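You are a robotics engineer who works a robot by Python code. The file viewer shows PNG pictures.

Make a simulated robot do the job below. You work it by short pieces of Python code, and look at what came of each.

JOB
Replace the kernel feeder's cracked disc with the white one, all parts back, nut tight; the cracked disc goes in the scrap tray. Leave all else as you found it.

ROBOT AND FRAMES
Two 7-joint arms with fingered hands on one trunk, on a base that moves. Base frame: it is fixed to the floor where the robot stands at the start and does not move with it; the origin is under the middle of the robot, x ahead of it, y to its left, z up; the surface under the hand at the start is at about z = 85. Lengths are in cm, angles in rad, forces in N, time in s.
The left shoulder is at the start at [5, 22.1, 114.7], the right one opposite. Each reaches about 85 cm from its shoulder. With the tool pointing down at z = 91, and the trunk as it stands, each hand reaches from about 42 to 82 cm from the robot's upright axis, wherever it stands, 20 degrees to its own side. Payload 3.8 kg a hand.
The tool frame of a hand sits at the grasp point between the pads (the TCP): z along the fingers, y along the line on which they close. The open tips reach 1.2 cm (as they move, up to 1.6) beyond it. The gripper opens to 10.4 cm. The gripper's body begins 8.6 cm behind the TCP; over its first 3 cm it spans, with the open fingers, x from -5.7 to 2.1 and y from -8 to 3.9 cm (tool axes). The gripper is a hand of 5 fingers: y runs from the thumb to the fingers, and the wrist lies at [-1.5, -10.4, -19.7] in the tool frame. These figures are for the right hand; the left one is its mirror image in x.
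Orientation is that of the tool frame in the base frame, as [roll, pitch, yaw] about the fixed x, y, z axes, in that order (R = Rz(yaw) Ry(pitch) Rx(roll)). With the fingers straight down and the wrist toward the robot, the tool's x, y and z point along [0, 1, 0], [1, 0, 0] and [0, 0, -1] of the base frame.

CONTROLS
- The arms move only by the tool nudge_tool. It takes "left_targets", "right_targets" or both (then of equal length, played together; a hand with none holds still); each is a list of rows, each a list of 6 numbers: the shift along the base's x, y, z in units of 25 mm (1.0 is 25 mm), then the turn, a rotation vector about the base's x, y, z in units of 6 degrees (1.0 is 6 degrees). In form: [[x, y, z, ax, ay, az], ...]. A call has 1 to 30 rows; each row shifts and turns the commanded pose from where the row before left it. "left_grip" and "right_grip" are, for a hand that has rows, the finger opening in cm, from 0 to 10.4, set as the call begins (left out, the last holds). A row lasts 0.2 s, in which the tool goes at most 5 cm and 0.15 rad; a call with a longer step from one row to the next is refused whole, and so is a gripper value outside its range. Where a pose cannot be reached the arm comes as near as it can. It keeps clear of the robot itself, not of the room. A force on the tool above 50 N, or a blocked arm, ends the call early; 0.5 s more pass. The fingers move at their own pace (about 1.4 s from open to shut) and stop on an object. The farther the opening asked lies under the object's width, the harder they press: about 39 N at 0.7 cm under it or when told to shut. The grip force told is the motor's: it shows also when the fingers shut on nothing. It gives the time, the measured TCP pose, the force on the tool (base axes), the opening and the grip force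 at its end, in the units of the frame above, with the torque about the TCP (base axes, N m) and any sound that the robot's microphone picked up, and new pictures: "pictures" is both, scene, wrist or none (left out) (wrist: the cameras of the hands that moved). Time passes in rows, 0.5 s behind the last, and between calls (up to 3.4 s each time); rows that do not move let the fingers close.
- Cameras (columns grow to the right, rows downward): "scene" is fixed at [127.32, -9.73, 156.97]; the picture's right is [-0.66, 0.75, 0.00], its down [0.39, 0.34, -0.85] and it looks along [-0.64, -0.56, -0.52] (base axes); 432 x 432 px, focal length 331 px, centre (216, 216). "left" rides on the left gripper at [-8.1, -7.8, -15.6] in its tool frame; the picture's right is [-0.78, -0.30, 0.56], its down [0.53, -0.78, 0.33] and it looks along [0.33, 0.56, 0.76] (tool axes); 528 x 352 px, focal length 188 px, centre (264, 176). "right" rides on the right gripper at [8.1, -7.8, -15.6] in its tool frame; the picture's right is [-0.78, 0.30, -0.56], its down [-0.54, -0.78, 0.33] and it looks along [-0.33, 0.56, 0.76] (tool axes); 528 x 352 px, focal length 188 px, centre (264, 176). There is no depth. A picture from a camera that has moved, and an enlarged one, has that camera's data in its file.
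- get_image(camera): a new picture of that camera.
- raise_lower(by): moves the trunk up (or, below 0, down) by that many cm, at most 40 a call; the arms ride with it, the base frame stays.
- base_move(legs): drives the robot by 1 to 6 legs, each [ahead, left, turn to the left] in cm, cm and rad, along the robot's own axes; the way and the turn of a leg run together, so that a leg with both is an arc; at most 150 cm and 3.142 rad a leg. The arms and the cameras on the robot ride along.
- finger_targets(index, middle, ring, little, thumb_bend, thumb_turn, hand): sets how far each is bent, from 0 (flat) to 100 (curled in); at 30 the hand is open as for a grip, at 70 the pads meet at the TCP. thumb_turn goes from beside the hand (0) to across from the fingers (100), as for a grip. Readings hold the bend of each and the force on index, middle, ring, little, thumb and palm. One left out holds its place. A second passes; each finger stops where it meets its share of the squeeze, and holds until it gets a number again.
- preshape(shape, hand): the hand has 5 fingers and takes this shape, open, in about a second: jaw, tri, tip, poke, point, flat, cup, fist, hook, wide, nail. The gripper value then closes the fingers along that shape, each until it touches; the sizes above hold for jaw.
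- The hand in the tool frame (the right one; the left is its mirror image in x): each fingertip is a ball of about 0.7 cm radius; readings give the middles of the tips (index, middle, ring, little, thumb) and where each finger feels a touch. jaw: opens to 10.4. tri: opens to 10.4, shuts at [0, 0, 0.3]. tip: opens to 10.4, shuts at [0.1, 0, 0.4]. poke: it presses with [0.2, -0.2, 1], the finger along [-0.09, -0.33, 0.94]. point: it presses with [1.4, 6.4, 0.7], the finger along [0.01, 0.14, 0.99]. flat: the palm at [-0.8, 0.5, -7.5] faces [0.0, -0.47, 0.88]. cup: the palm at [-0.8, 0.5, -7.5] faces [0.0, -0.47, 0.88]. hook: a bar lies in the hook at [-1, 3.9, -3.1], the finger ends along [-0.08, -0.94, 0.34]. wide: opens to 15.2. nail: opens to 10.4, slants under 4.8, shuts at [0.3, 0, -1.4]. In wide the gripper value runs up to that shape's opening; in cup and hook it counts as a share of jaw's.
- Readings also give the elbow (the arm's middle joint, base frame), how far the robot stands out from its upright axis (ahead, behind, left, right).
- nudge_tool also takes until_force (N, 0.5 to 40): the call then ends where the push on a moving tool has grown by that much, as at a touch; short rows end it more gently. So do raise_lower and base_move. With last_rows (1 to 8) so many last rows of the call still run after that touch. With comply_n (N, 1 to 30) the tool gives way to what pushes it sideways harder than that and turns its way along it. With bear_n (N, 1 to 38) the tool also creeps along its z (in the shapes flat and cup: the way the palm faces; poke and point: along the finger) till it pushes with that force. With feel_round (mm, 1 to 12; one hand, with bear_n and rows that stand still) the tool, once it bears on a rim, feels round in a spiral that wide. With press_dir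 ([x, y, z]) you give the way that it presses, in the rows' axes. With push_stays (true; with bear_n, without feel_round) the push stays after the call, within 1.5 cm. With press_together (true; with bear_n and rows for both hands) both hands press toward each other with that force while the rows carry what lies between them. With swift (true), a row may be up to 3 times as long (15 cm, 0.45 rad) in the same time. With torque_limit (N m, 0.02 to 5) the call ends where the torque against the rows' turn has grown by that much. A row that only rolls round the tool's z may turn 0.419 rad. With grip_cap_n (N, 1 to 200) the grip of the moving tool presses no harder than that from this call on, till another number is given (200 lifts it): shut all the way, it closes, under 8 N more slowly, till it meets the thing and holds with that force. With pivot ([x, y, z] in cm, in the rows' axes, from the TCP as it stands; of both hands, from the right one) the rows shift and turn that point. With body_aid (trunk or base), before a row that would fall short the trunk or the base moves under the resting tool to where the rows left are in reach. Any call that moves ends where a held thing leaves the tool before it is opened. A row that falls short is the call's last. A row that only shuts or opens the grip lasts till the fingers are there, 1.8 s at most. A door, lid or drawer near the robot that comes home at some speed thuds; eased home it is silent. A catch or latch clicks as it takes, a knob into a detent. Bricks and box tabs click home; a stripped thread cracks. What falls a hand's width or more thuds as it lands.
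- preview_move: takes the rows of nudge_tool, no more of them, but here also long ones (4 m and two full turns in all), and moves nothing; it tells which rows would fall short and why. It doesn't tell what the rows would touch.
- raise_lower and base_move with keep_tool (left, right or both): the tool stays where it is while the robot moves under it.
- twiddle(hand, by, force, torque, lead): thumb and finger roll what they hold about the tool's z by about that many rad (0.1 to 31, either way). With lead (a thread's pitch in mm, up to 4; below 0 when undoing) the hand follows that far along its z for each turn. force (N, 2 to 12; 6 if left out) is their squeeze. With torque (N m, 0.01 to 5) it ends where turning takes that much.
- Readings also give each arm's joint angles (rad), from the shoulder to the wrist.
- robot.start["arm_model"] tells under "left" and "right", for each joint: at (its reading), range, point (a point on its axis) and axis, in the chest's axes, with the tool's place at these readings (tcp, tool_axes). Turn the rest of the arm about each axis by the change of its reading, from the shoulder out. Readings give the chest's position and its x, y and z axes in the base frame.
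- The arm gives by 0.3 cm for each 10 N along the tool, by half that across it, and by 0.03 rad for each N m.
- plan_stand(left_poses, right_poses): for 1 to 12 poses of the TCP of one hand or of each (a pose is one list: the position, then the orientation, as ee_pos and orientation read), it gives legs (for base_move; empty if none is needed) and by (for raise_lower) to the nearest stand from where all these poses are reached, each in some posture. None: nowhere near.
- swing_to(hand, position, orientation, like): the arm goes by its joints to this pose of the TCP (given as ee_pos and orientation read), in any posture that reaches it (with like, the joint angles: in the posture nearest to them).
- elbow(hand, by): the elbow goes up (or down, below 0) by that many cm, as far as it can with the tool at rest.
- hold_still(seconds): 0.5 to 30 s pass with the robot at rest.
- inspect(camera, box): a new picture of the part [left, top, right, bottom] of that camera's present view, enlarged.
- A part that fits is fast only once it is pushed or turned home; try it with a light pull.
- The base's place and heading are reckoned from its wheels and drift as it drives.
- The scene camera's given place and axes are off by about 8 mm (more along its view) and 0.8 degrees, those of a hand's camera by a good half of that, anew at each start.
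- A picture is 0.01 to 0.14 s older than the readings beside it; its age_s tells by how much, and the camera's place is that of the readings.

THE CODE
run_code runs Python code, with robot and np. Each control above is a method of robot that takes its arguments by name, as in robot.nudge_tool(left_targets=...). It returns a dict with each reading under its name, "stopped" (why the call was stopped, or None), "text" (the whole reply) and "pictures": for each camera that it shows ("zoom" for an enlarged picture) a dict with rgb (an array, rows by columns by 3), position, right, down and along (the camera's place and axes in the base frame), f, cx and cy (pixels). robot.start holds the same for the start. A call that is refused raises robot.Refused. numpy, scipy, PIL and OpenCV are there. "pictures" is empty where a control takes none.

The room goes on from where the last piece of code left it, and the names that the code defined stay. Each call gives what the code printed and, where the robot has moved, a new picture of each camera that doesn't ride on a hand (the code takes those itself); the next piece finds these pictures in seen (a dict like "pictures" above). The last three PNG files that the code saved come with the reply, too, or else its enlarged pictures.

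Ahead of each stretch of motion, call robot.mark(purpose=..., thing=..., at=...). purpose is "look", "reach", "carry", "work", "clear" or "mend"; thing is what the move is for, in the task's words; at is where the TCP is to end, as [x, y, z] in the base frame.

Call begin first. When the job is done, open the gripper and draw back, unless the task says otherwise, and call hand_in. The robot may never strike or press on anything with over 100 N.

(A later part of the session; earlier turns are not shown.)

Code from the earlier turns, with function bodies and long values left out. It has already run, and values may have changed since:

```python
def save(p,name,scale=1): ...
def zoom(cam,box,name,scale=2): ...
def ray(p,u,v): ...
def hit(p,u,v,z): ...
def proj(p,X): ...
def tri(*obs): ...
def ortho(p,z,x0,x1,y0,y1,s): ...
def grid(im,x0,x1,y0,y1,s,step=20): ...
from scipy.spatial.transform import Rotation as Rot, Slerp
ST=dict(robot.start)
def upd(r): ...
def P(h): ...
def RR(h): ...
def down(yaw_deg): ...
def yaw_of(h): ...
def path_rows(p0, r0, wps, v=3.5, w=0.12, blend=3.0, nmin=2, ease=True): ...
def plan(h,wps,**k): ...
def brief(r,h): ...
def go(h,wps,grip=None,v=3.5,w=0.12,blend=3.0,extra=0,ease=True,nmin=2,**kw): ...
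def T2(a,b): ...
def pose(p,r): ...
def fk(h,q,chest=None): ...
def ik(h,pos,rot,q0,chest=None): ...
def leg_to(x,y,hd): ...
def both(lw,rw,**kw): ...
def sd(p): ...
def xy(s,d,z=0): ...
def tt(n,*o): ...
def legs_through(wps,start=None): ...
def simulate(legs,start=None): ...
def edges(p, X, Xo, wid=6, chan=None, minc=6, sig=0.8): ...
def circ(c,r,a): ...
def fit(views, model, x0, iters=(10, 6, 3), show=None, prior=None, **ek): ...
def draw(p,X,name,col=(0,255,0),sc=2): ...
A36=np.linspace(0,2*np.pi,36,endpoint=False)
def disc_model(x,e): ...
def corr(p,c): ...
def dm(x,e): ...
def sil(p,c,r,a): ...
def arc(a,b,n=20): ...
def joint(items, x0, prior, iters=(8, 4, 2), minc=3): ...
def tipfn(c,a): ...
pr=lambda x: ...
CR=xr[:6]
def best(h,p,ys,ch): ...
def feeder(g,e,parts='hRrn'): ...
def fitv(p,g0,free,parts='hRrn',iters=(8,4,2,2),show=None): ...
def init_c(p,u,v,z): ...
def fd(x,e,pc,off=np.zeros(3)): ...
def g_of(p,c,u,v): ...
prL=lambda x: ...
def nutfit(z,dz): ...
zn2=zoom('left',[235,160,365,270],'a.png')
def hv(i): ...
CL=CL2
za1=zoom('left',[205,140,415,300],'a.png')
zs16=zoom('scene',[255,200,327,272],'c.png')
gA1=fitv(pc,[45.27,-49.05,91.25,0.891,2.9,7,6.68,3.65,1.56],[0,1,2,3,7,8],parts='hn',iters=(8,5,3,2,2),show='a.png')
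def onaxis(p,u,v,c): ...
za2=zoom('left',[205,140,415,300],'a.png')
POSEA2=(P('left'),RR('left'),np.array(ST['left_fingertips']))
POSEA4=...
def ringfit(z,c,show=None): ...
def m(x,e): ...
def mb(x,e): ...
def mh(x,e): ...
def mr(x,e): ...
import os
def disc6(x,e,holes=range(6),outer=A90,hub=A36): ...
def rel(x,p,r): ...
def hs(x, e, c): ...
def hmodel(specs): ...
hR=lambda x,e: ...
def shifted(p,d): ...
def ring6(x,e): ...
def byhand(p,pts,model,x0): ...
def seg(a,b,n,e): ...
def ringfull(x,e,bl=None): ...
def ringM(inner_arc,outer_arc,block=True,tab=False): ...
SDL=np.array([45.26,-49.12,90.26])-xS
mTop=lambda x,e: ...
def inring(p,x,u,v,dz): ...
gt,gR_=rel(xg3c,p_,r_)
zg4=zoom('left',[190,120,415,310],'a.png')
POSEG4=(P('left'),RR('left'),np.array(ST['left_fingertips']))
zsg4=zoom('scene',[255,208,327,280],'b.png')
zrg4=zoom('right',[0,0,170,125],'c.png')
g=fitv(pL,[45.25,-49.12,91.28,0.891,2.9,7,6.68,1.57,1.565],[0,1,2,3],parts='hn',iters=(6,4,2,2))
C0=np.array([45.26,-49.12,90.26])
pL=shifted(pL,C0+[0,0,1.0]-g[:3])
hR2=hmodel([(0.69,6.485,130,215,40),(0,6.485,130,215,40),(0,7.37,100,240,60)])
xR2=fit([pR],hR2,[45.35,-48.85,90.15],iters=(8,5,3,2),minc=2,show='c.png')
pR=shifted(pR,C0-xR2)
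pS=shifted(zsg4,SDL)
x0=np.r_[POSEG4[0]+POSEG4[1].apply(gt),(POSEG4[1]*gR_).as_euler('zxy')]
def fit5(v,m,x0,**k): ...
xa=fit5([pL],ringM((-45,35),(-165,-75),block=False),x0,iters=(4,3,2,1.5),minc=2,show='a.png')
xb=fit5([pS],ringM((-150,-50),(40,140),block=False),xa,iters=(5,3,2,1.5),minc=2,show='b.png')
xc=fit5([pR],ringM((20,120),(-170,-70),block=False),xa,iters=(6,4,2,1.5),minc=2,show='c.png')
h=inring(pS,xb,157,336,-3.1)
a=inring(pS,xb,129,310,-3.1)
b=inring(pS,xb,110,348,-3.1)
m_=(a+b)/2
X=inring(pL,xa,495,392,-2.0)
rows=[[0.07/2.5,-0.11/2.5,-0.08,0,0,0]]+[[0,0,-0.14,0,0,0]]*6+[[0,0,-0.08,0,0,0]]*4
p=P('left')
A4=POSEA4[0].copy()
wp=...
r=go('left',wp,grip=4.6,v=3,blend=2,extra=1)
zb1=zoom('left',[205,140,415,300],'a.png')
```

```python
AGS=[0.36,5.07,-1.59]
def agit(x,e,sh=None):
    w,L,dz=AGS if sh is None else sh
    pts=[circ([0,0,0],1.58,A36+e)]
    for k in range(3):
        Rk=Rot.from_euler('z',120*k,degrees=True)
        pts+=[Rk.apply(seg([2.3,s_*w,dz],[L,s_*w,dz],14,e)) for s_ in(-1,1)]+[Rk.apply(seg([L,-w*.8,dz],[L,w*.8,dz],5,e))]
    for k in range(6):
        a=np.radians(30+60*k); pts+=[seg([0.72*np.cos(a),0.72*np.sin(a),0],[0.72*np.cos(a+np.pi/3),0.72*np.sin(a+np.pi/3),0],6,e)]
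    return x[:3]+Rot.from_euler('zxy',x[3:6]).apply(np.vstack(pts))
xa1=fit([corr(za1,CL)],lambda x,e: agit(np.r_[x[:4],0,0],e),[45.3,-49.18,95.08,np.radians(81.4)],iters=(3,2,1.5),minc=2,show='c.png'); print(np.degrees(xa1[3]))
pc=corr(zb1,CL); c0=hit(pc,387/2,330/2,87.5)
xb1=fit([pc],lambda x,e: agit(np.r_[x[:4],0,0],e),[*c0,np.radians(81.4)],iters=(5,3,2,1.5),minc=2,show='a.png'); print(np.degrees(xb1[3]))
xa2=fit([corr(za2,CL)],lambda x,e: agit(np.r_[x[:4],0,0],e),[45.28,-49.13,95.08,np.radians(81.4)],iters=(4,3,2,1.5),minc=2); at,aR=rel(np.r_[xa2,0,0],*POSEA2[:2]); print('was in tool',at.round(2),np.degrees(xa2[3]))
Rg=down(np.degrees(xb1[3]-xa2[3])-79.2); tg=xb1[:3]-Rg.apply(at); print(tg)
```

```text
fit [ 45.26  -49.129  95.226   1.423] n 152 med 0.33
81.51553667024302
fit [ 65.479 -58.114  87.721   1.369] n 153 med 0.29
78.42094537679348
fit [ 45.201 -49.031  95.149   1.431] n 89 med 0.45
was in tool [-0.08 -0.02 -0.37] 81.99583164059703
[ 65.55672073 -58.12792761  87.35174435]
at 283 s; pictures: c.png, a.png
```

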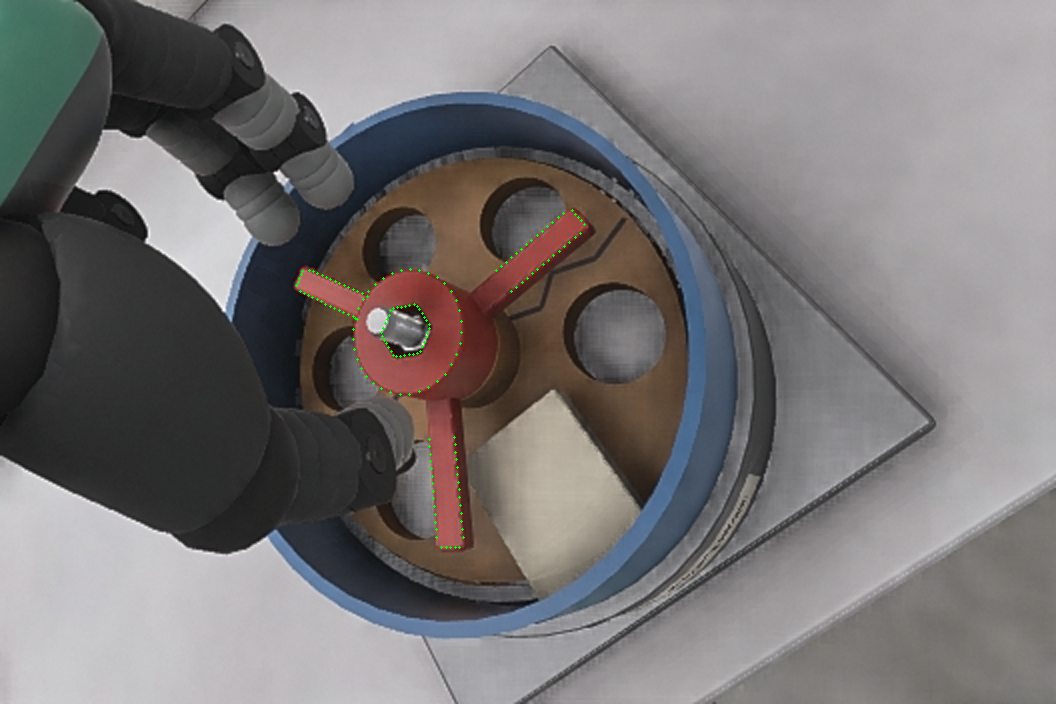

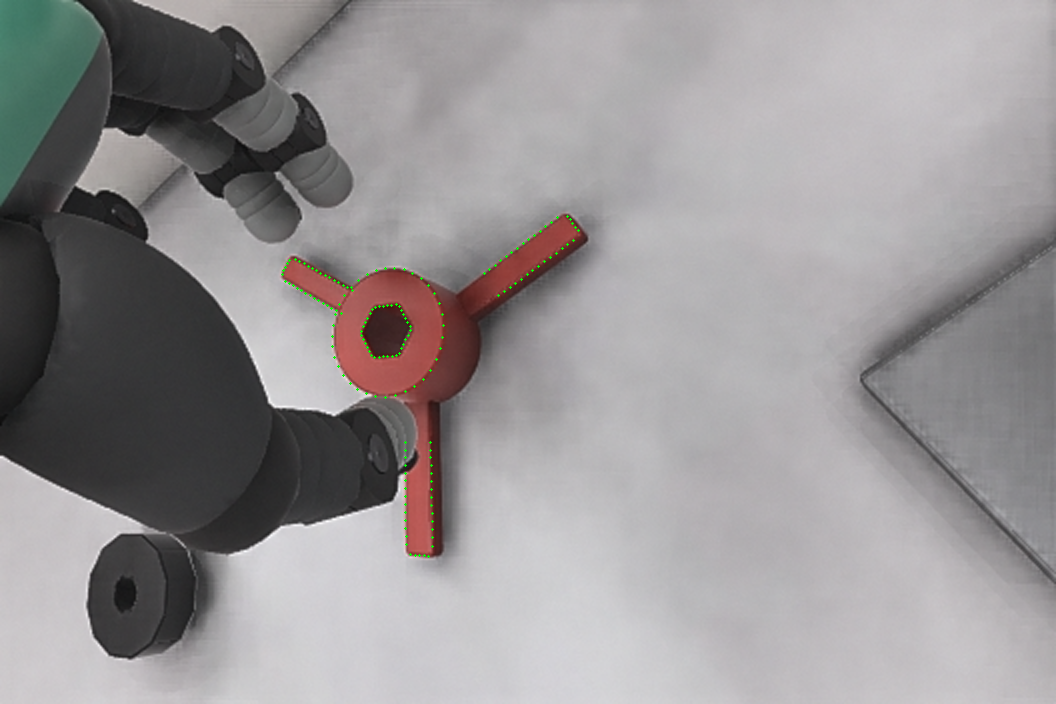

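```python
tg=np.array([65.55,-58.17,87.15])
r=go('left',[(tg,Rg)],v=1.2,until_force=4)
if abs(P('left')[2]-87.15)<0.22:
    r=upd(robot.nudge_tool(left_targets=[[0]*6]*4,left_grip=0,grip_cap_n=20)); brief(r,'left'); print(r['left_fingertips'])
zb2=zoom('left',[205,140,415,300],'a.png'); POSEB2=(P('left'),RR('left'),np.array(ST['left_fingertips']))
```

```text
t 284.9 stopped None | pos [65.51, -57.94, 87.13] yaw -82.7 z-axis [ 0.002 -0.    -1.   ] F [0.3, 0.4, -0.2] T [0.0, 0.03, 0.01] w 4.6 gf 0.1 ff [0.0, 0.0, 0.1, 0.0, 0.0, 0.1]
t 287.0 stopped None | pos [65.51, -57.94, 87.15] yaw -82.6 z-axis [ 0.    -0.001 -1.   ] F [0.0, 0.7, 0.3] T [0.0, -0.01, 0.0] w 2.22 gf 20.1 ff [9.1, 9.6, 0.1, 0.0, 19.4, 0.1]
[[-0.86, 1.79, 0.36], [0.97, 1.88, 0.38], [2.52, -0.68, -6.35], [3.53, -0.7, -6.76], [0.03, -2.07, 0.35]]
at 287 s; pictures: scene, a.png
```

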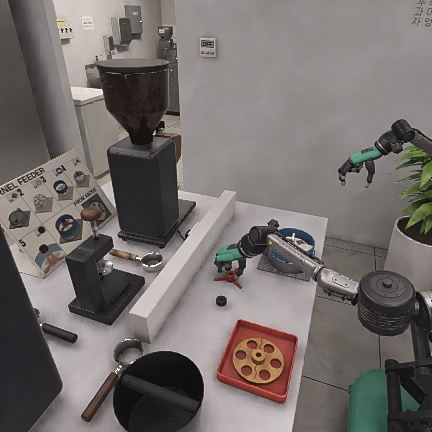

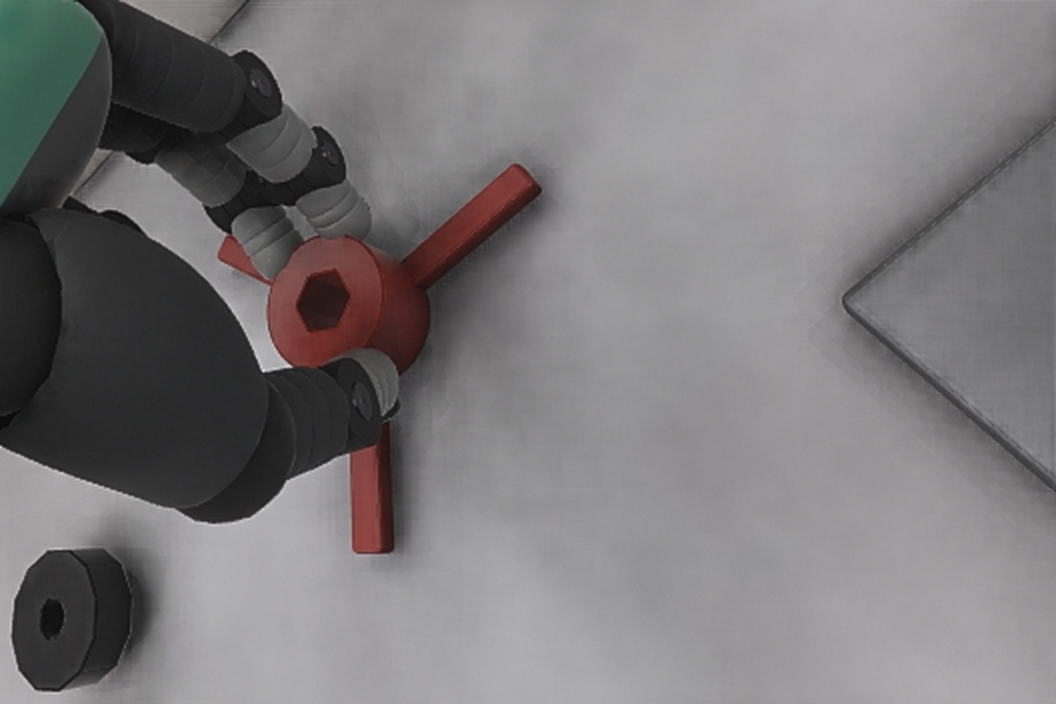

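```python
pc=corr(zb2,CL); c0=hit(pc,323/2,300/2,87.65)
xb2=fit([pc],lambda x,e: agit(np.r_[x[:4],0,0],e),[*c0,np.radians(80)],iters=(5,3,2,1.5),minc=2,show='c.png'); print(np.degrees(xb2[3]))
at,aR=rel(np.r_[xb2,0,0],*POSEB2[:2]); print(at.round(2))
Rt=Rot.from_euler('z',81.4,degrees=True)*aR.inv()
tg=np.array([45.22,-49.05,99.6])-Rt.apply(at); print(tg)
robot.mark(purpose='carry',thing='agitator (red)',at=[float(tg[0]),float(tg[1]),94.7])
p=P('left')
wp=[(p+[0,0,6],None),(np.r_[p[:2]*0.75+tg[:2]*0.25,100.5],Rt),(tg+[1.5,-0.7,1.8],None),(tg,None)]
r=go('left',wp,v=3,blend=2,extra=2)
zb3=zoom('left',[205,140,415,300],'a.png'); POSEB3=(P('left'),RR('left'),np.array(ST['left_fingertips']))
zsb3=zoom('scene',[255,203,327,275],'b.png')
```

```text
fit [ 65.441 -58.013  87.827   1.349] n 142 med 0.39
77.30845546019165
[-0.08  0.06 -0.68]
[ 45.28383856 -48.97210331  98.92259374]
t 290.1 stopped None | pos [45.28, -49.16, 99.05] yaw -78.7 z-axis [-0.005 -0.001 -1.   ] F [0.9, 0.1, -0.8] T [-0.01, -0.01, 0.0] w 2.22 gf 20.3 ff [9.3, 9.4, 0.0, 0.0, 19.0, 0.0]
at 290 s; pictures: scene, c.png, a.png, b.png
```

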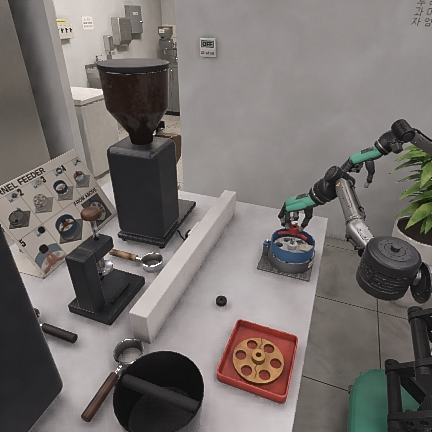

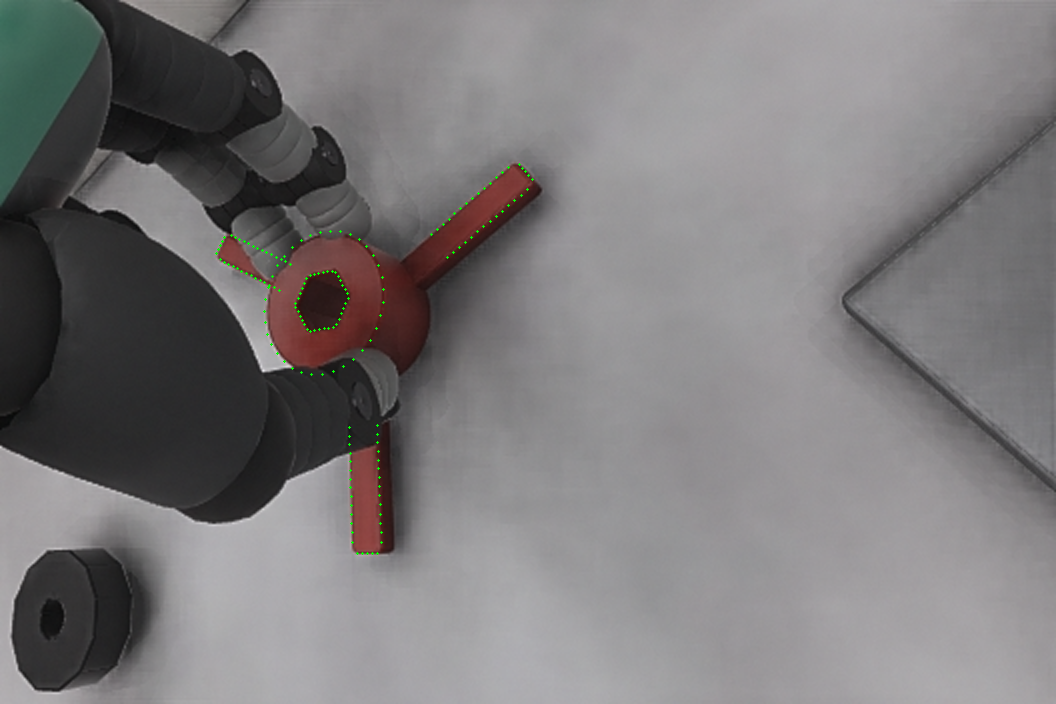

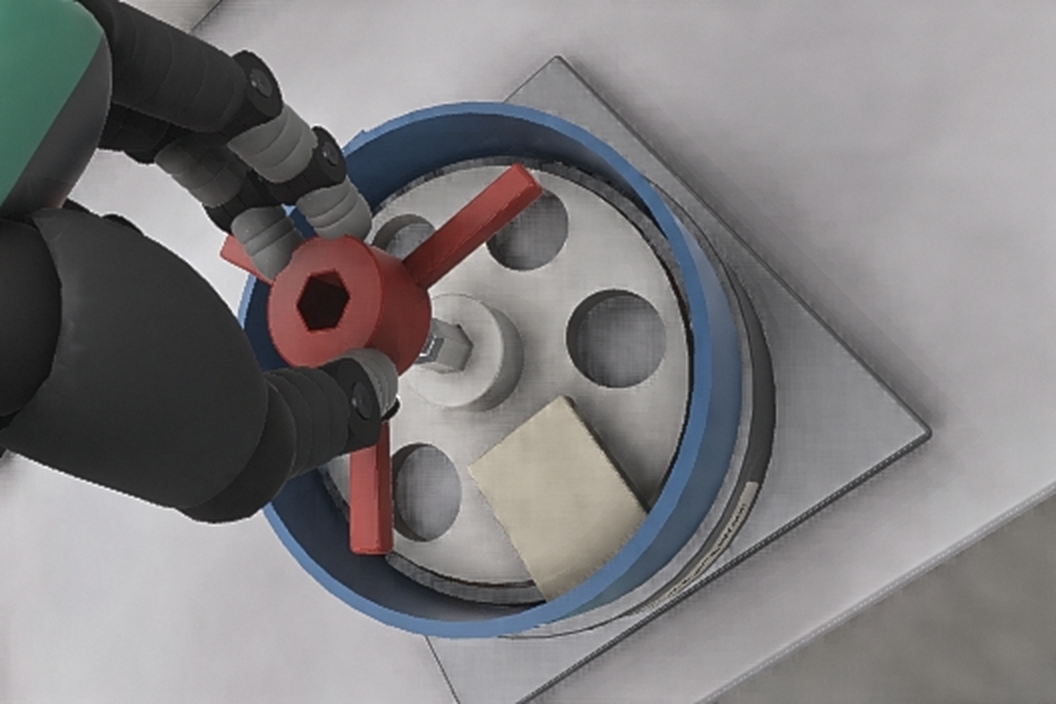

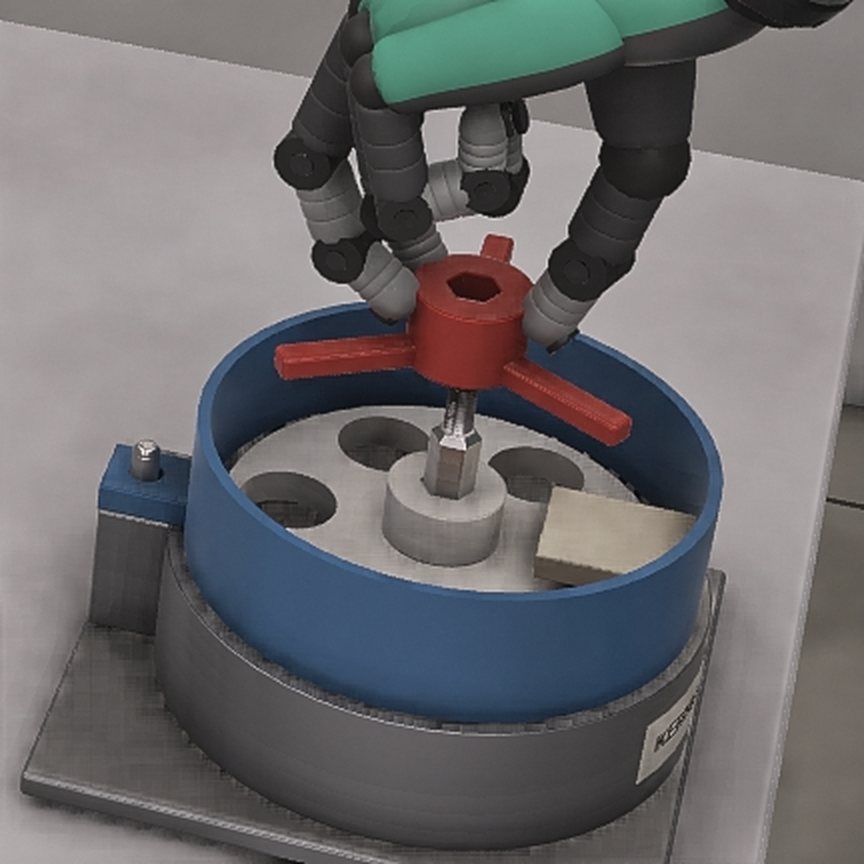

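```python
pL=corr(zb3,CL)
g=fitv(pL,[45.25,-49.12,91.28,0.891,2.9,7,6.68,1.57,1.565],[0,1,2,3],parts='hn',iters=(6,4,2,2))
pL=shifted(pL,C0+[0,0,1.0]-g[:3]); pS=shifted(zsb3,SDL)
X,e=tri((pL,323/2,300/2),(pS,474/2,286/2)); print('bore',(X-C0).round(2),e)
xa=fit([pL],agit,np.r_[X,np.radians(81.4),0,0],iters=(3,2,1.5),minc=2,show='a.png')
xb=fit([pS],lambda x,e: agit(np.r_[x[:4],0,0],e),np.r_[X,np.radians(81.4)],iters=(3,2,1.5),minc=2,show='b.png')
xc=fit([pL,pS],agit,np.r_[X,np.radians(81.4),0,0],iters=(3,2,1.5),minc=2)
for x_ in (xa,xb,xc): print((x_[:3]-C0).round(2),np.degrees(x_[3]).round(1),x_[4:].round(3))
# the same for the seated agitator earlier
pL0=corr(za1,CL); pL0=shifted(pL0,C0+[0,0,1.0]-gA1[:3]); pS0=shifted(zs16,SDL)
x0=fit([pL0,pS0],agit,np.r_[C0+[0,0,4.8],np.radians(81.4),0,0],iters=(3,2,1.5),minc=2); print('seated',(x0[:3]-C0).round(2),np.degrees(x0[3]).round(1),x0[4:].round(3))
X0,e=tri((pL0,377/2,320/2),(pS0,464/2,410/2)); print('stud top',(X0-C0).round(2),e)
```

```text
fit [ 45.215 -49.141  91.227   0.904] n 154 med 0.16
bore [-0.02 -0.1   9.04] [np.float64(0.000837746779248738), np.float64(0.0008377467792185049)]
fit [ 4.5259e+01 -4.9220e+01  9.9317e+01  1.4090e+00  4.0000e-03  8.0000e-03] n 140 med 0.31
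fit [ 46.859 -48.46  100.413   1.396] n 125 med 0.41
fit [ 4.5282e+01 -4.9201e+01  9.9307e+01  1.4020e+00 -4.0000e-03  2.4000e-02] n 263 med 0.35
[-0.   -0.1   9.06] 80.7 [0.004 0.008]
[ 1.6   0.66 10.15] 80.0 []
[ 0.02 -0.08  9.05] 80.3 [-0.004  0.024]
fit [ 4.5271e+01 -4.9075e+01  9.5101e+01  1.4170e+00 -1.7000e-02  1.0000e-03] n 290 med 0.38
seated [0.01 0.04 4.84] 81.2 [-0.017  0.001]
stud top [ 0.   -0.    6.27] [np.float64(0.0038371136203018087), np.float64(0.00383711362028456)]
at 290 s; pictures: a.png, b.png
```

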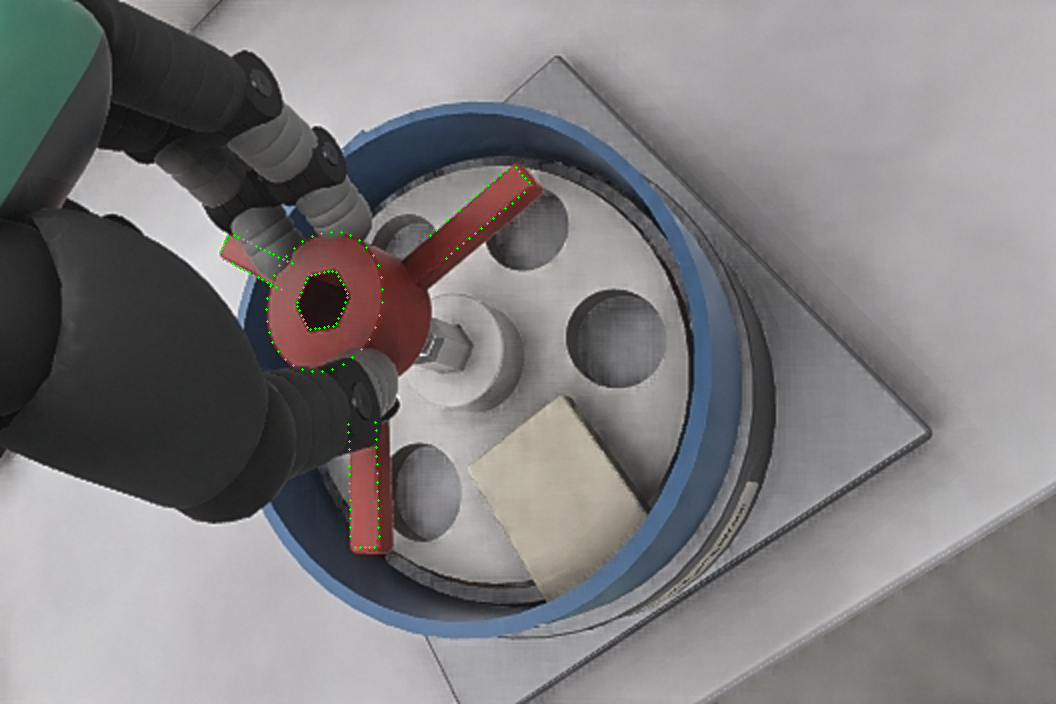

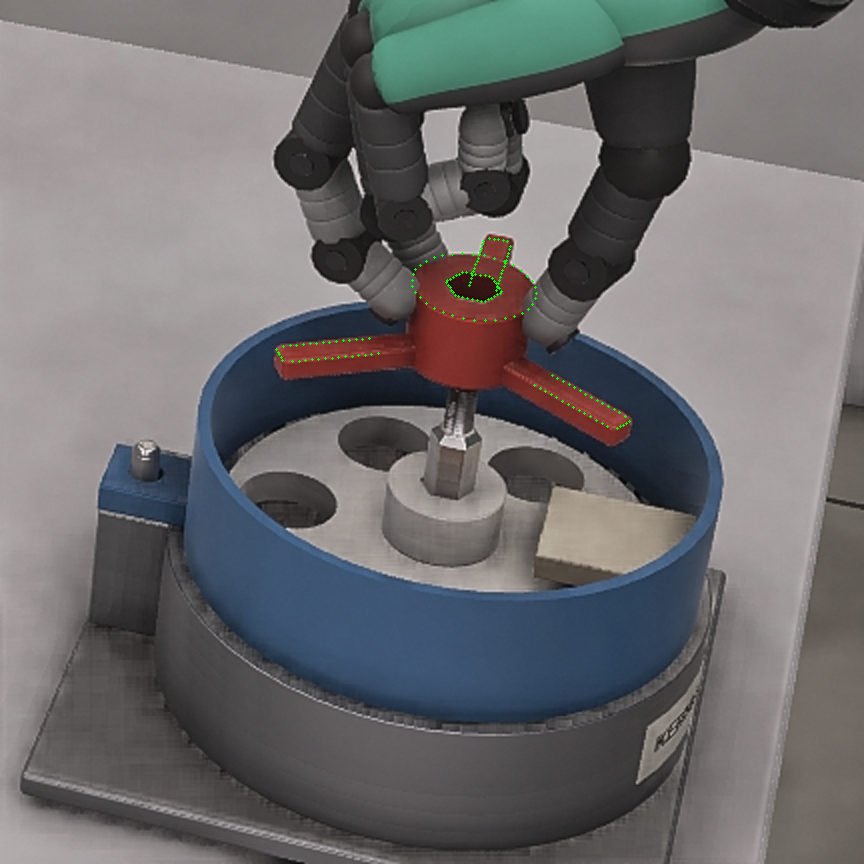

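```python
rows=[[0.02/2.5,0.1/2.5,-0.1,0,0,0.8/6]]+[[0,0,-0.18,0,0,0]]*8+[[0,0,-0.09,0,0,0]]*4
print(sum(r_[2] for r_ in rows)*2.5)
r=upd(robot.nudge_tool(left_targets=rows,until_force=5)); brief(r,'left')
zb4=zoom('left',[205,140,415,300],'a.png'); POSEB4=(P('left'),RR('left'),np.array(ST['left_fingertips']))
zsb4=zoom('scene',[255,203,327,275],'b.png')
```

```text
-4.75
t 293.5 stopped stopped in row 13 (left hand): the force on the tool changed by as much as was asked; the commanded pose now lies on the row's line, as far along as the tool got | pos [45.34, -48.94, 94.84] yaw -77.9 z-axis [-0.002 -0.003 -1.   ] F [0.5, -1.4, 2.8] T [0.0, -0.02, -0.01] w 2.13 gf 20.1 ff [10.5, 10.8, 0.0, 0.0, 19.7, 0.0]
at 293 s; pictures: scene, a.png, b.png
```

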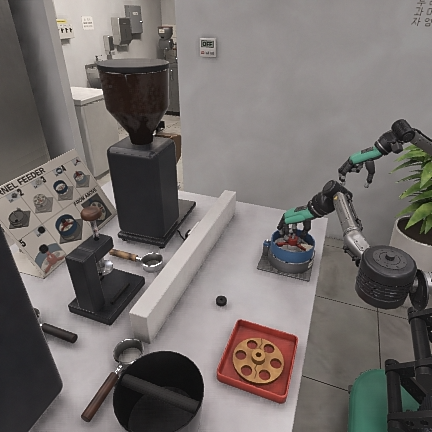

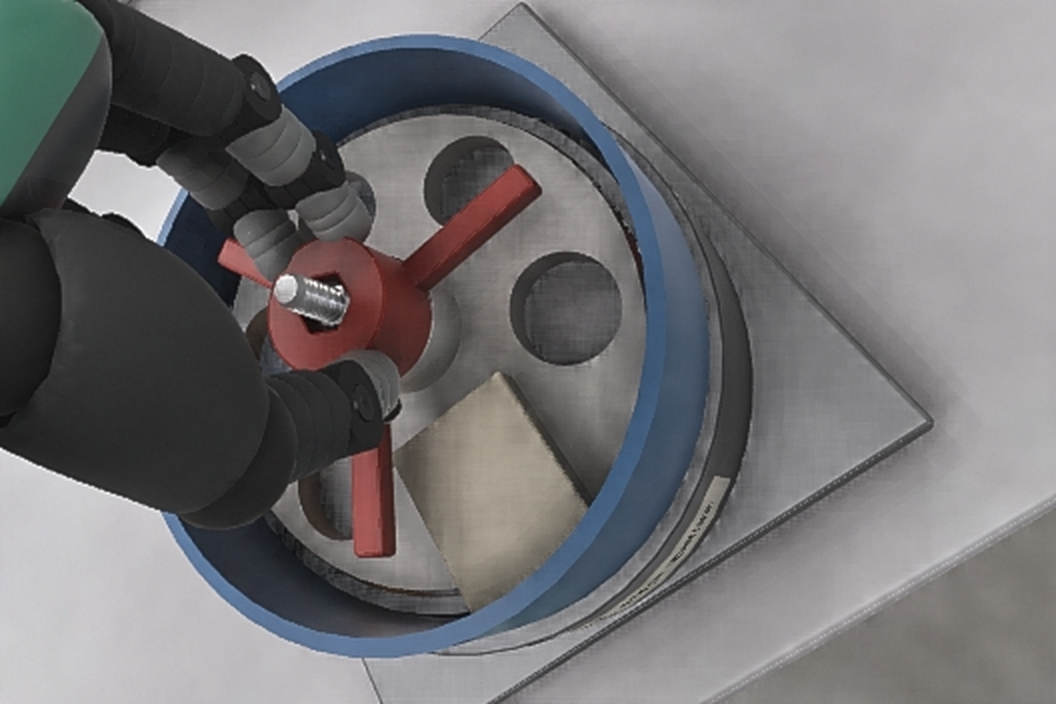

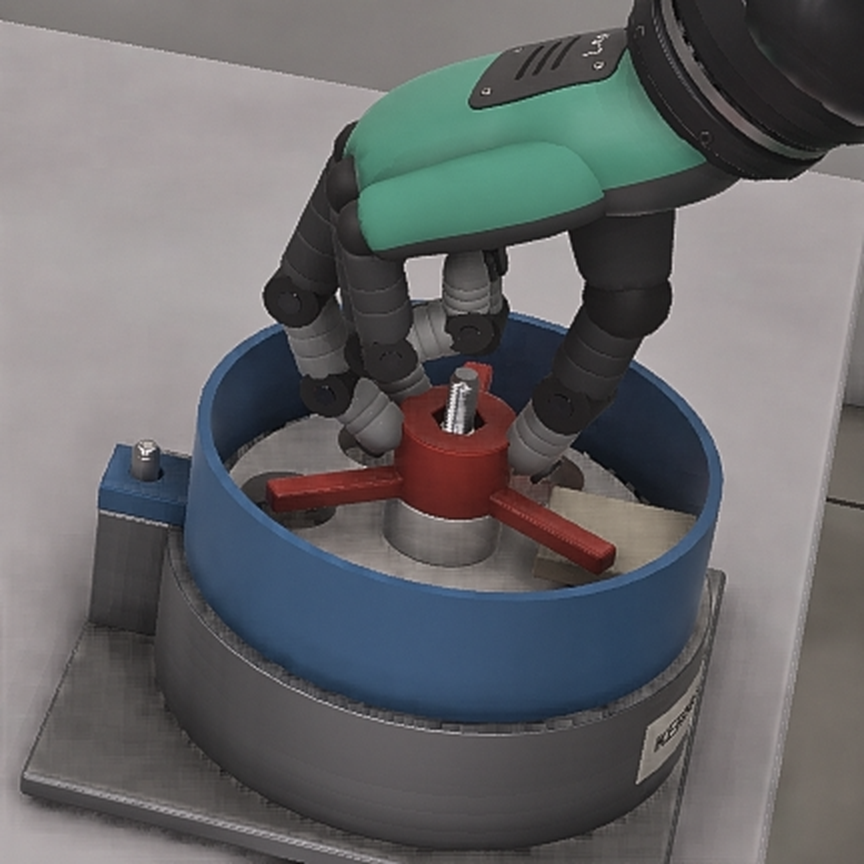

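```python
X,e=tri((corr(zn2,CL),449/2,339/2),(corr(zb1,CL),125/2,594/2),(corr(zb2,CL),52/2,618/2)); print('nut top',X.round(2),np.round(e,2)); NT=X
robot.mark(purpose='clear',thing='agitator (red)',at=[47,-49.3,100.5])
p=P('left')
rows=[[0]*6]*3+plan('left',[(p+[0,0,5.8],None),(np.r_[NT[:2]*0.6+p[:2]*0.4,99.5],down(-82))],v=3,blend=2)
r=upd(robot.nudge_tool(left_targets=rows,left_grip=5.2)); brief(r,'left')
robot.mark(purpose='reach',thing='nut',at=[float(NT[0]),float(NT[1]),86.7])
r=upd(robot.preshape(shape='tip',hand='left'))
r=go('left',[(np.r_[NT[:2],94],down(-85)),(np.r_[NT[:2],89.8],None)],grip=4.6,v=3,blend=2,extra=2)
zn3=zoom('left',[235,160,365,270],'a.png'); POSEN3=(P('left'),RR('left'),np.array(ST['left_fingertips'])); print(POSEN3[2])
zrr2=zoom('right',[0,0,170,125],'b.png')
```

```text
nut top [ 75.36 -53.53  87.08] [0.02 0.02 0.03]
t 297.6 stopped None | pos [63.29, -51.74, 99.45] yaw -81.9 z-axis [-0.001  0.007 -1.   ] F [-0.4, -0.3, -0.1] T [0.02, 0.02, 0.02] w 5.15 gf 0.0 ff [0.0, 0.1, 0.0, 0.1, 0.0, 0.0]
t 300.7 stopped None | pos [75.33, -53.42, 89.7] yaw -85.1 z-axis [ 0.    -0.002 -1.   ] F [0.8, 0.4, -0.7] T [0.0, -0.01, 0.02] w 4.49 gf 0.0 ff [0.0, 0.0, 0.0, 0.1, 0.1, 0.0]
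[[-0.02  3.01  0.41]
 [ 0.88 -0.39 -4.7 ]
 [ 2.48 -0.71 -5.6 ]
 [ 3.58 -0.88 -6.19]
 [-0.06 -3.08  0.3 ]]
at 301 s; pictures: scene, a.png, b.png
```

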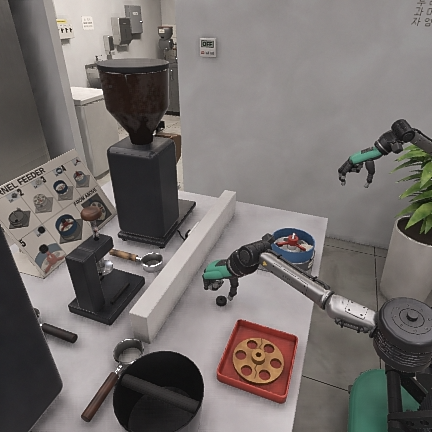

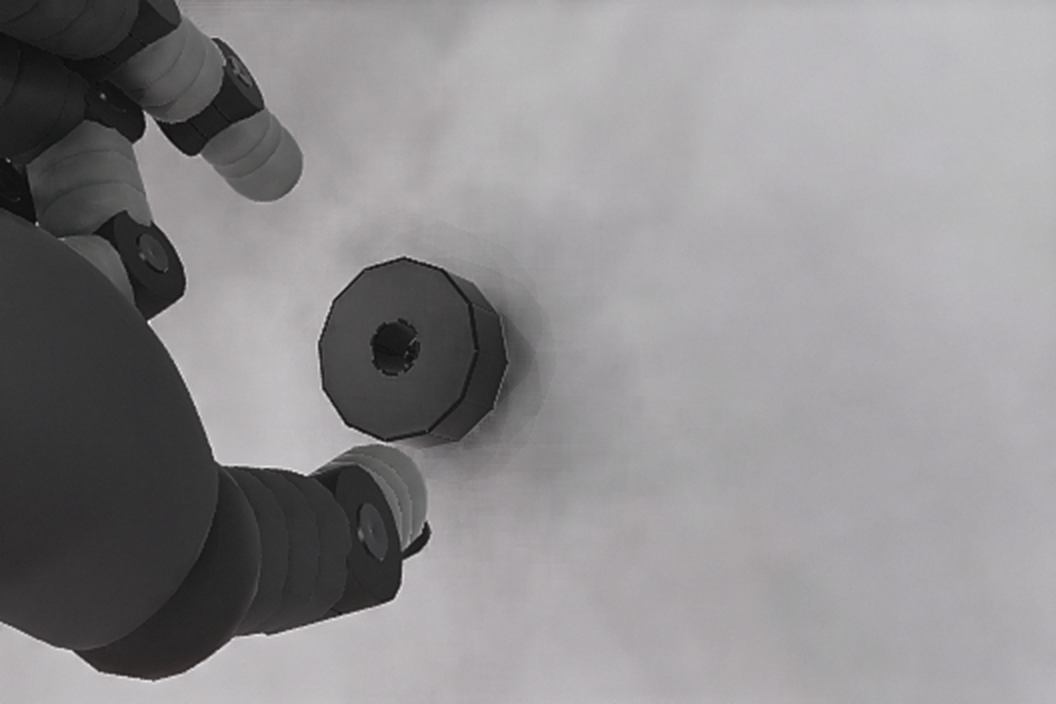

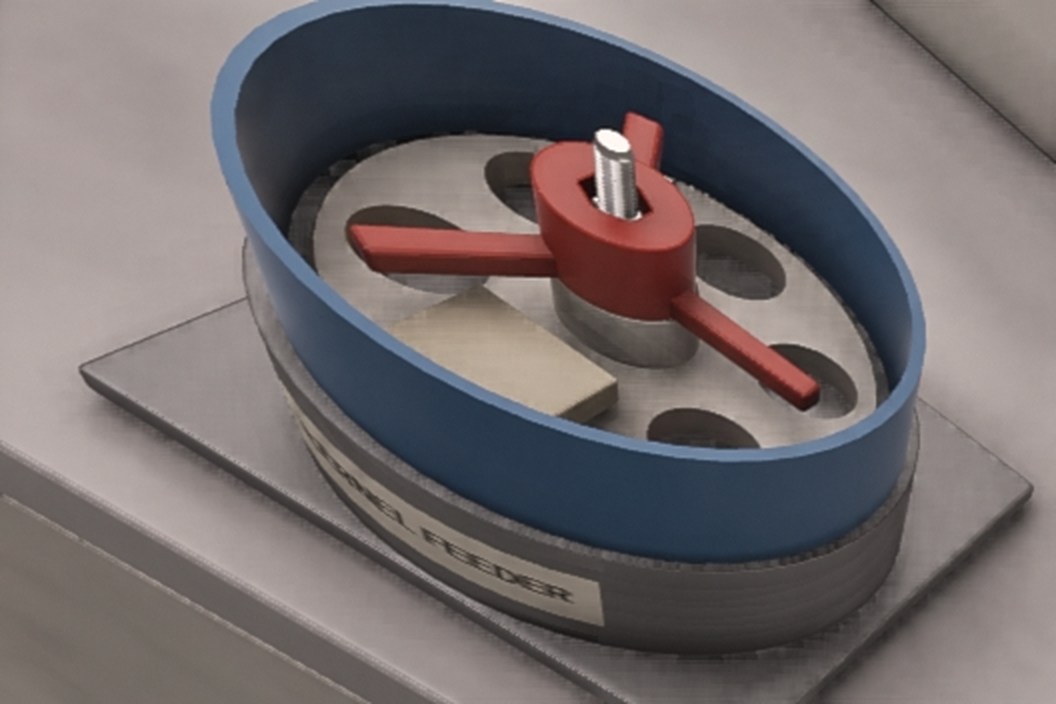

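```python
def nutM(x,e):
    pts=[]
    for k in range(12):
        a=np.radians(15+30*k); b=a+np.pi/6; pts.append(seg([1.58*np.cos(a),1.58*np.sin(a),0],[1.58*np.cos(b),1.58*np.sin(b),0],6,e))
    return x[:3]+Rot.from_euler('zxy',x[3:6]).apply(np.vstack(pts))
pc=corr(zn3,CL); c=hit(pc,395/2,347/2,NT[2]); print(c)
for u,v in [(404,257),(444,267),(319,345),(386,441),(478,349)]:
    X=hit(pc,u/2,v/2,NT[2])-c; print(np.hypot(*X[:2]).round(2),(np.degrees(np.arctan2(X[1],X[0]))-15)%30)
tg=np.r_[c[:2],86.75]-down(-85).apply([0,-0.05,0])
r=go('left',[(tg,down(-85))],v=1.2,until_force=4)
if abs(P('left')[2]-86.75)<0.25:
    r=upd(robot.nudge_tool(left_targets=[[0]*6]*4,left_grip=0,grip_cap_n=12)); brief(r,'left'); print(r['left_fingertips'])
zn4=zoom('left',[235,160,365,270],'a.png'); POSEN4=(P('left'),RR('left'),np.array(ST['left_fingertips']))
```

```text
[ 75.49844741 -53.49287943  87.07674157]
1.58 20.099277384599702
1.62 19.940883928510374
1.58 20.803146668559997
1.58 20.381475450871136
1.58 20.912458741795632
t 302.4 stopped None | pos [75.61, -53.63, 86.82] yaw -85.1 z-axis [ 0.    -0.002 -1.   ] F [0.4, 1.0, 0.1] T [0.01, 0.02, -0.01] w 4.49 gf 0.0 ff [0.0, 0.0, 0.1, 0.1, 0.0, 0.0]
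t 304.3 stopped None | pos [75.61, -53.63, 86.8] yaw -85.1 z-axis [ 0.    -0.002 -1.   ] F [0.4, -0.2, 0.0] T [-0.01, 0.0, 0.0] w 2.6 gf 11.6 ff [10.5, 0.0, 0.0, 0.0, 10.4, 0.0]
[[0.02, 1.81, 0.38], [0.84, -0.39, -5.33], [2.46, -0.72, -6.18], [3.63, -0.79, -6.81], [0.07, -2.16, 0.32]]
at 304 s; pictures: scene, a.png
```

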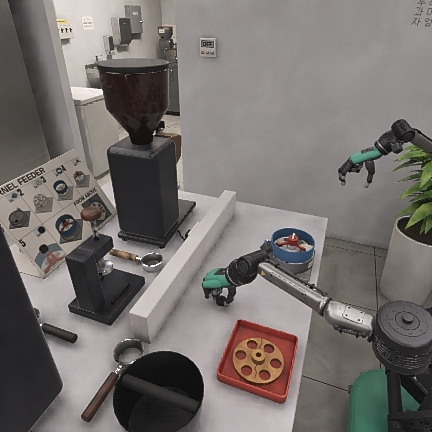

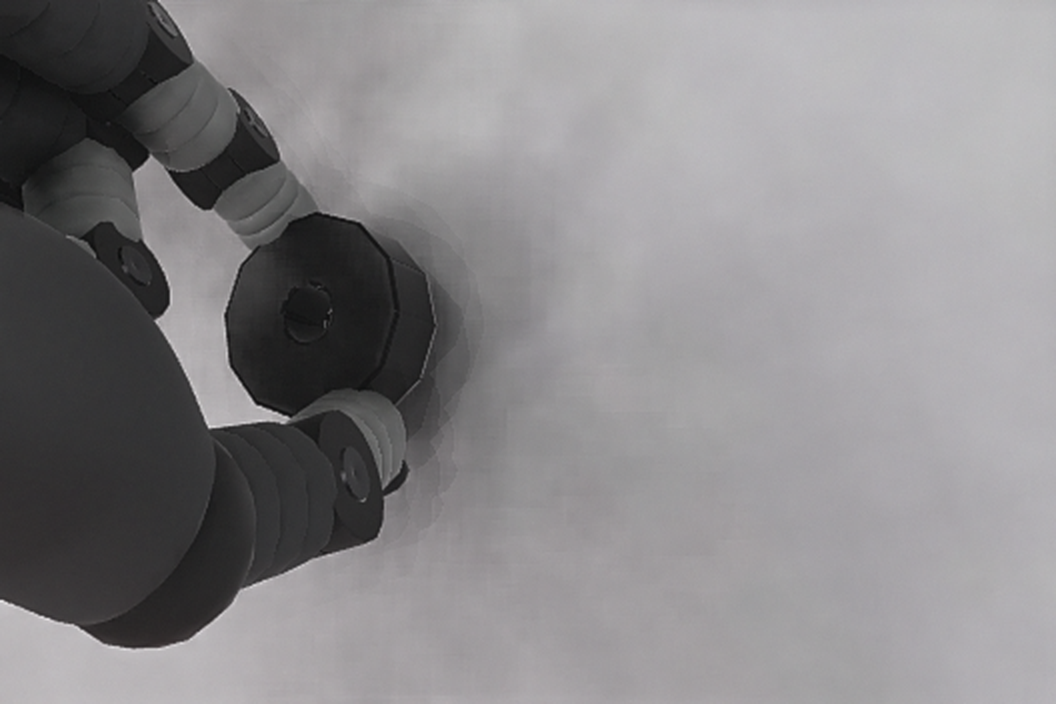

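```python
pc=corr(zn4,CL); c=hit(pc,307/2,312/2,NT[2]); nt=POSEN4[1].inv().apply(c-POSEN4[0]); print(nt.round(2))
Rt=down(-65); tg=np.array([45.26,-49.1,99.0])-Rt.apply(nt); print(tg)
robot.mark(purpose='carry',thing='nut',at=[float(tg[0]),float(tg[1]),97.0])
p=P('left')
wp=[(p+[0,0,6],None),(np.r_[p[:2]*0.7+tg[:2]*0.3,100],down(-76)),(tg+[2,-0.3,1.8],Rt),(tg,None)]
r=go('left',wp,v=3,blend=2,extra=2)
zn5=zoom('left',[205,140,415,300],'c.png'); zn5b=zoom('left',[235,160,365,270],'a.png'); POSEN5=(P('left'),RR('left'),np.array(ST['left_fingertips']))
zsn5=zoom('scene',[255,203,327,275],'b.png'); zrn5=zoom('right',[40,0,160,80],'d.png'); os.remove('d.png')
```

```text
[-0.16 -0.05 -0.28]
[ 45.42593869 -49.07779863  98.72317843]
t 307.9 stopped None | pos [45.52, -49.09, 98.84] yaw -65.2 z-axis [ 0.004  0.    -1.   ] F [0.2, 0.0, -0.2] T [-0.02, 0.03, 0.04] w 2.56 gf 11.9 ff [10.2, 0.1, 0.1, 0.0, 10.2, 0.1]
at 308 s; pictures: scene, c.png, a.png, b.png
```

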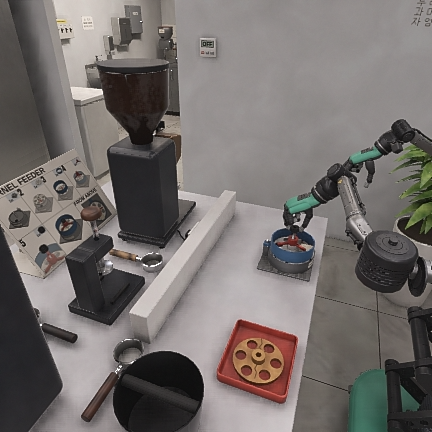

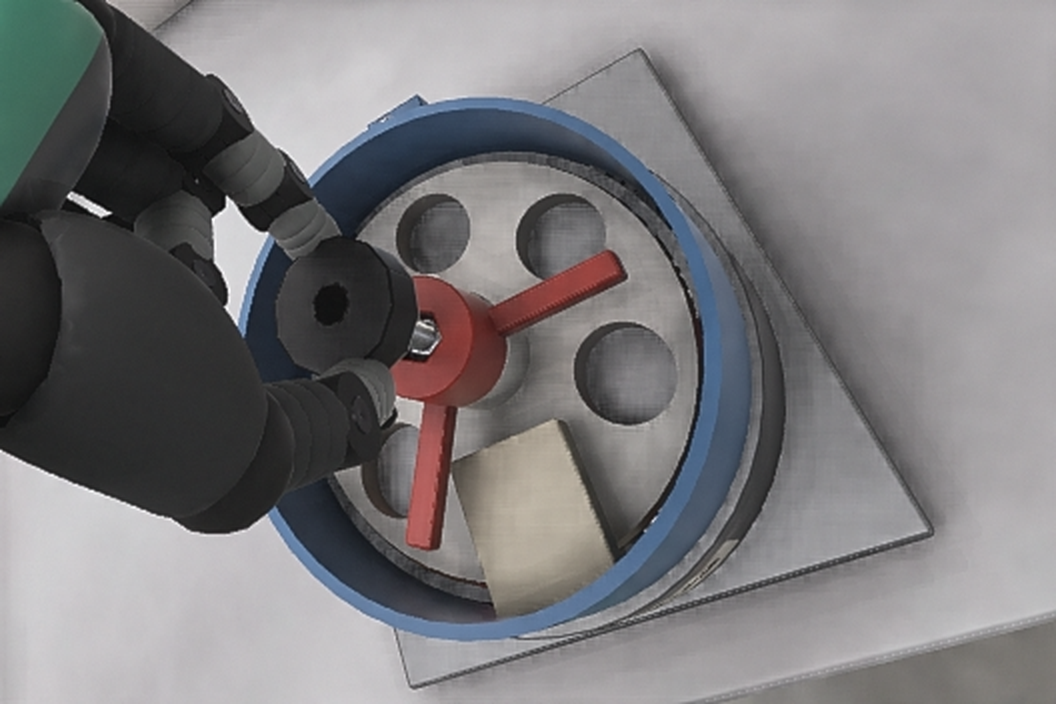

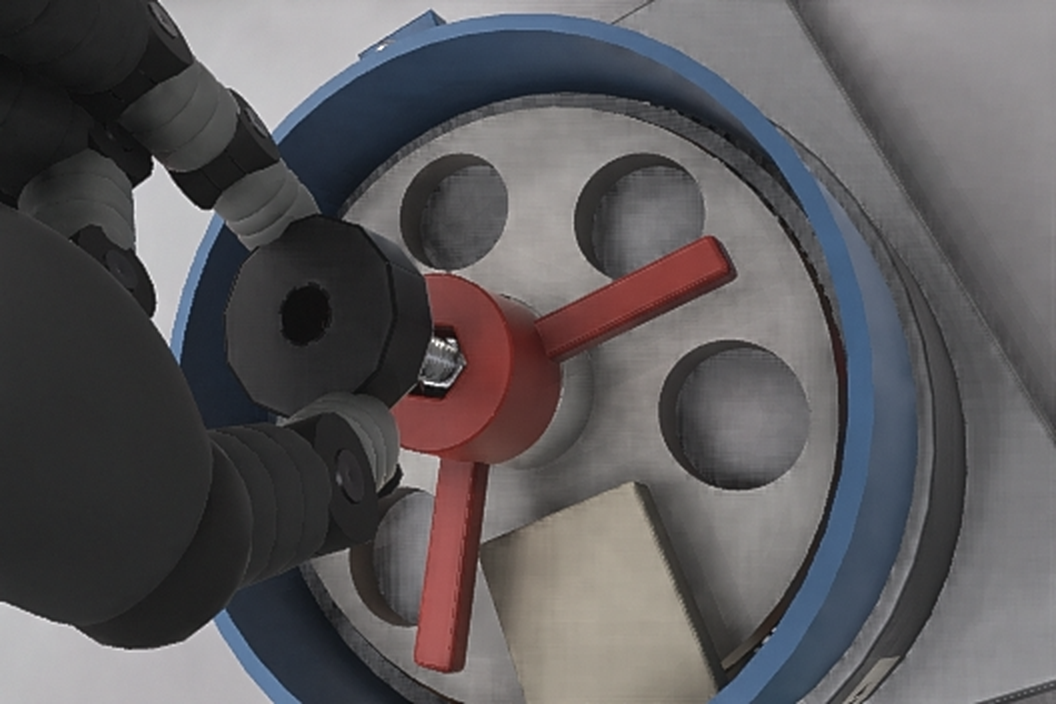

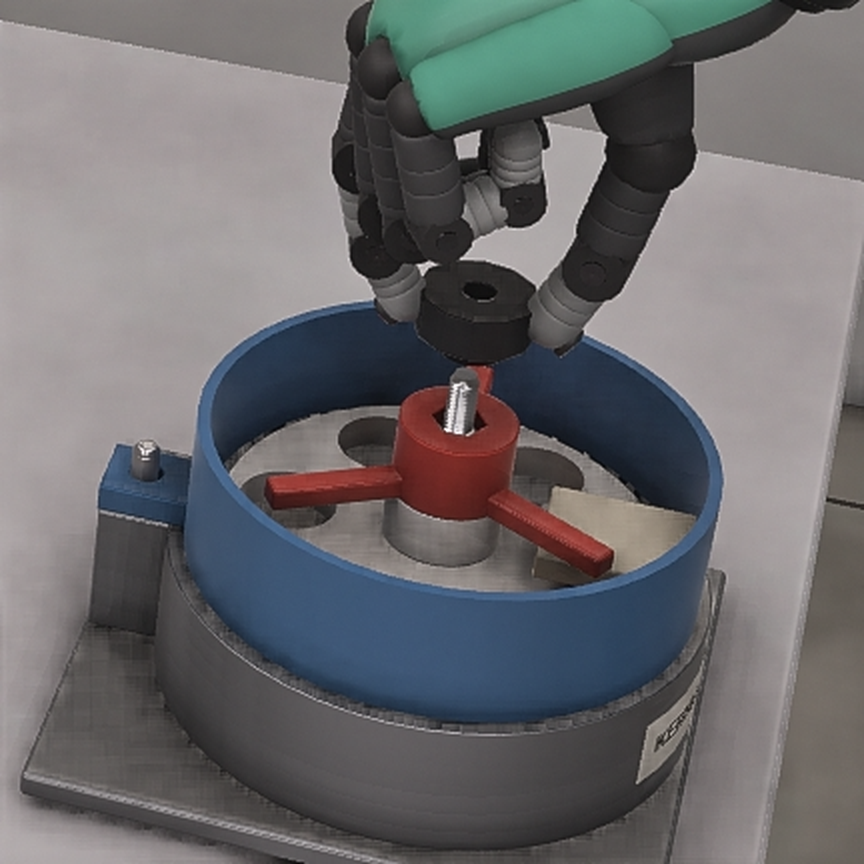

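```python
pL=corr(zn5,CL)
g=fitv(pL,[45.25,-49.12,91.28,0.9,2.9,7,6.68,3.8,1.58],[0,1,2,3],parts='hn',iters=(6,4,2,2))
dL=C0+[0,0,1.0]-g[:3]; pL=shifted(corr(zn5b,CL),dL); pS=shifted(zsn5,SDL)
X,e=tri((pL,306/2,313/2),(pS,479.5/2,291/2)); print('nut top',(X-C0).round(2),np.round(e,3))
xn=fit([pL,pS],nutM,np.r_[X,np.radians(20.4+20),0,0],iters=(3,2,1.5),minc=1.2,show='a.png'); print((xn[:3]-C0).round(2),xn[4:].round(3))
draw(pS,nutM(xn,0),'b.png')
save(zrn5,'c.png',2)
```

```text
fit [ 45.236 -49.164  91.431   0.903] n 165 med 0.15
nut top [-0.07  0.03  8.92] [0.015 0.015]
fit [ 4.5164e+01 -4.9089e+01  9.9171e+01  6.9400e-01 -8.0000e-03 -2.6000e-02] n 128 med 0.24
[-0.1   0.03  8.91] [-0.008 -0.026]
at 308 s; pictures: a.png, b.png, c.png
```

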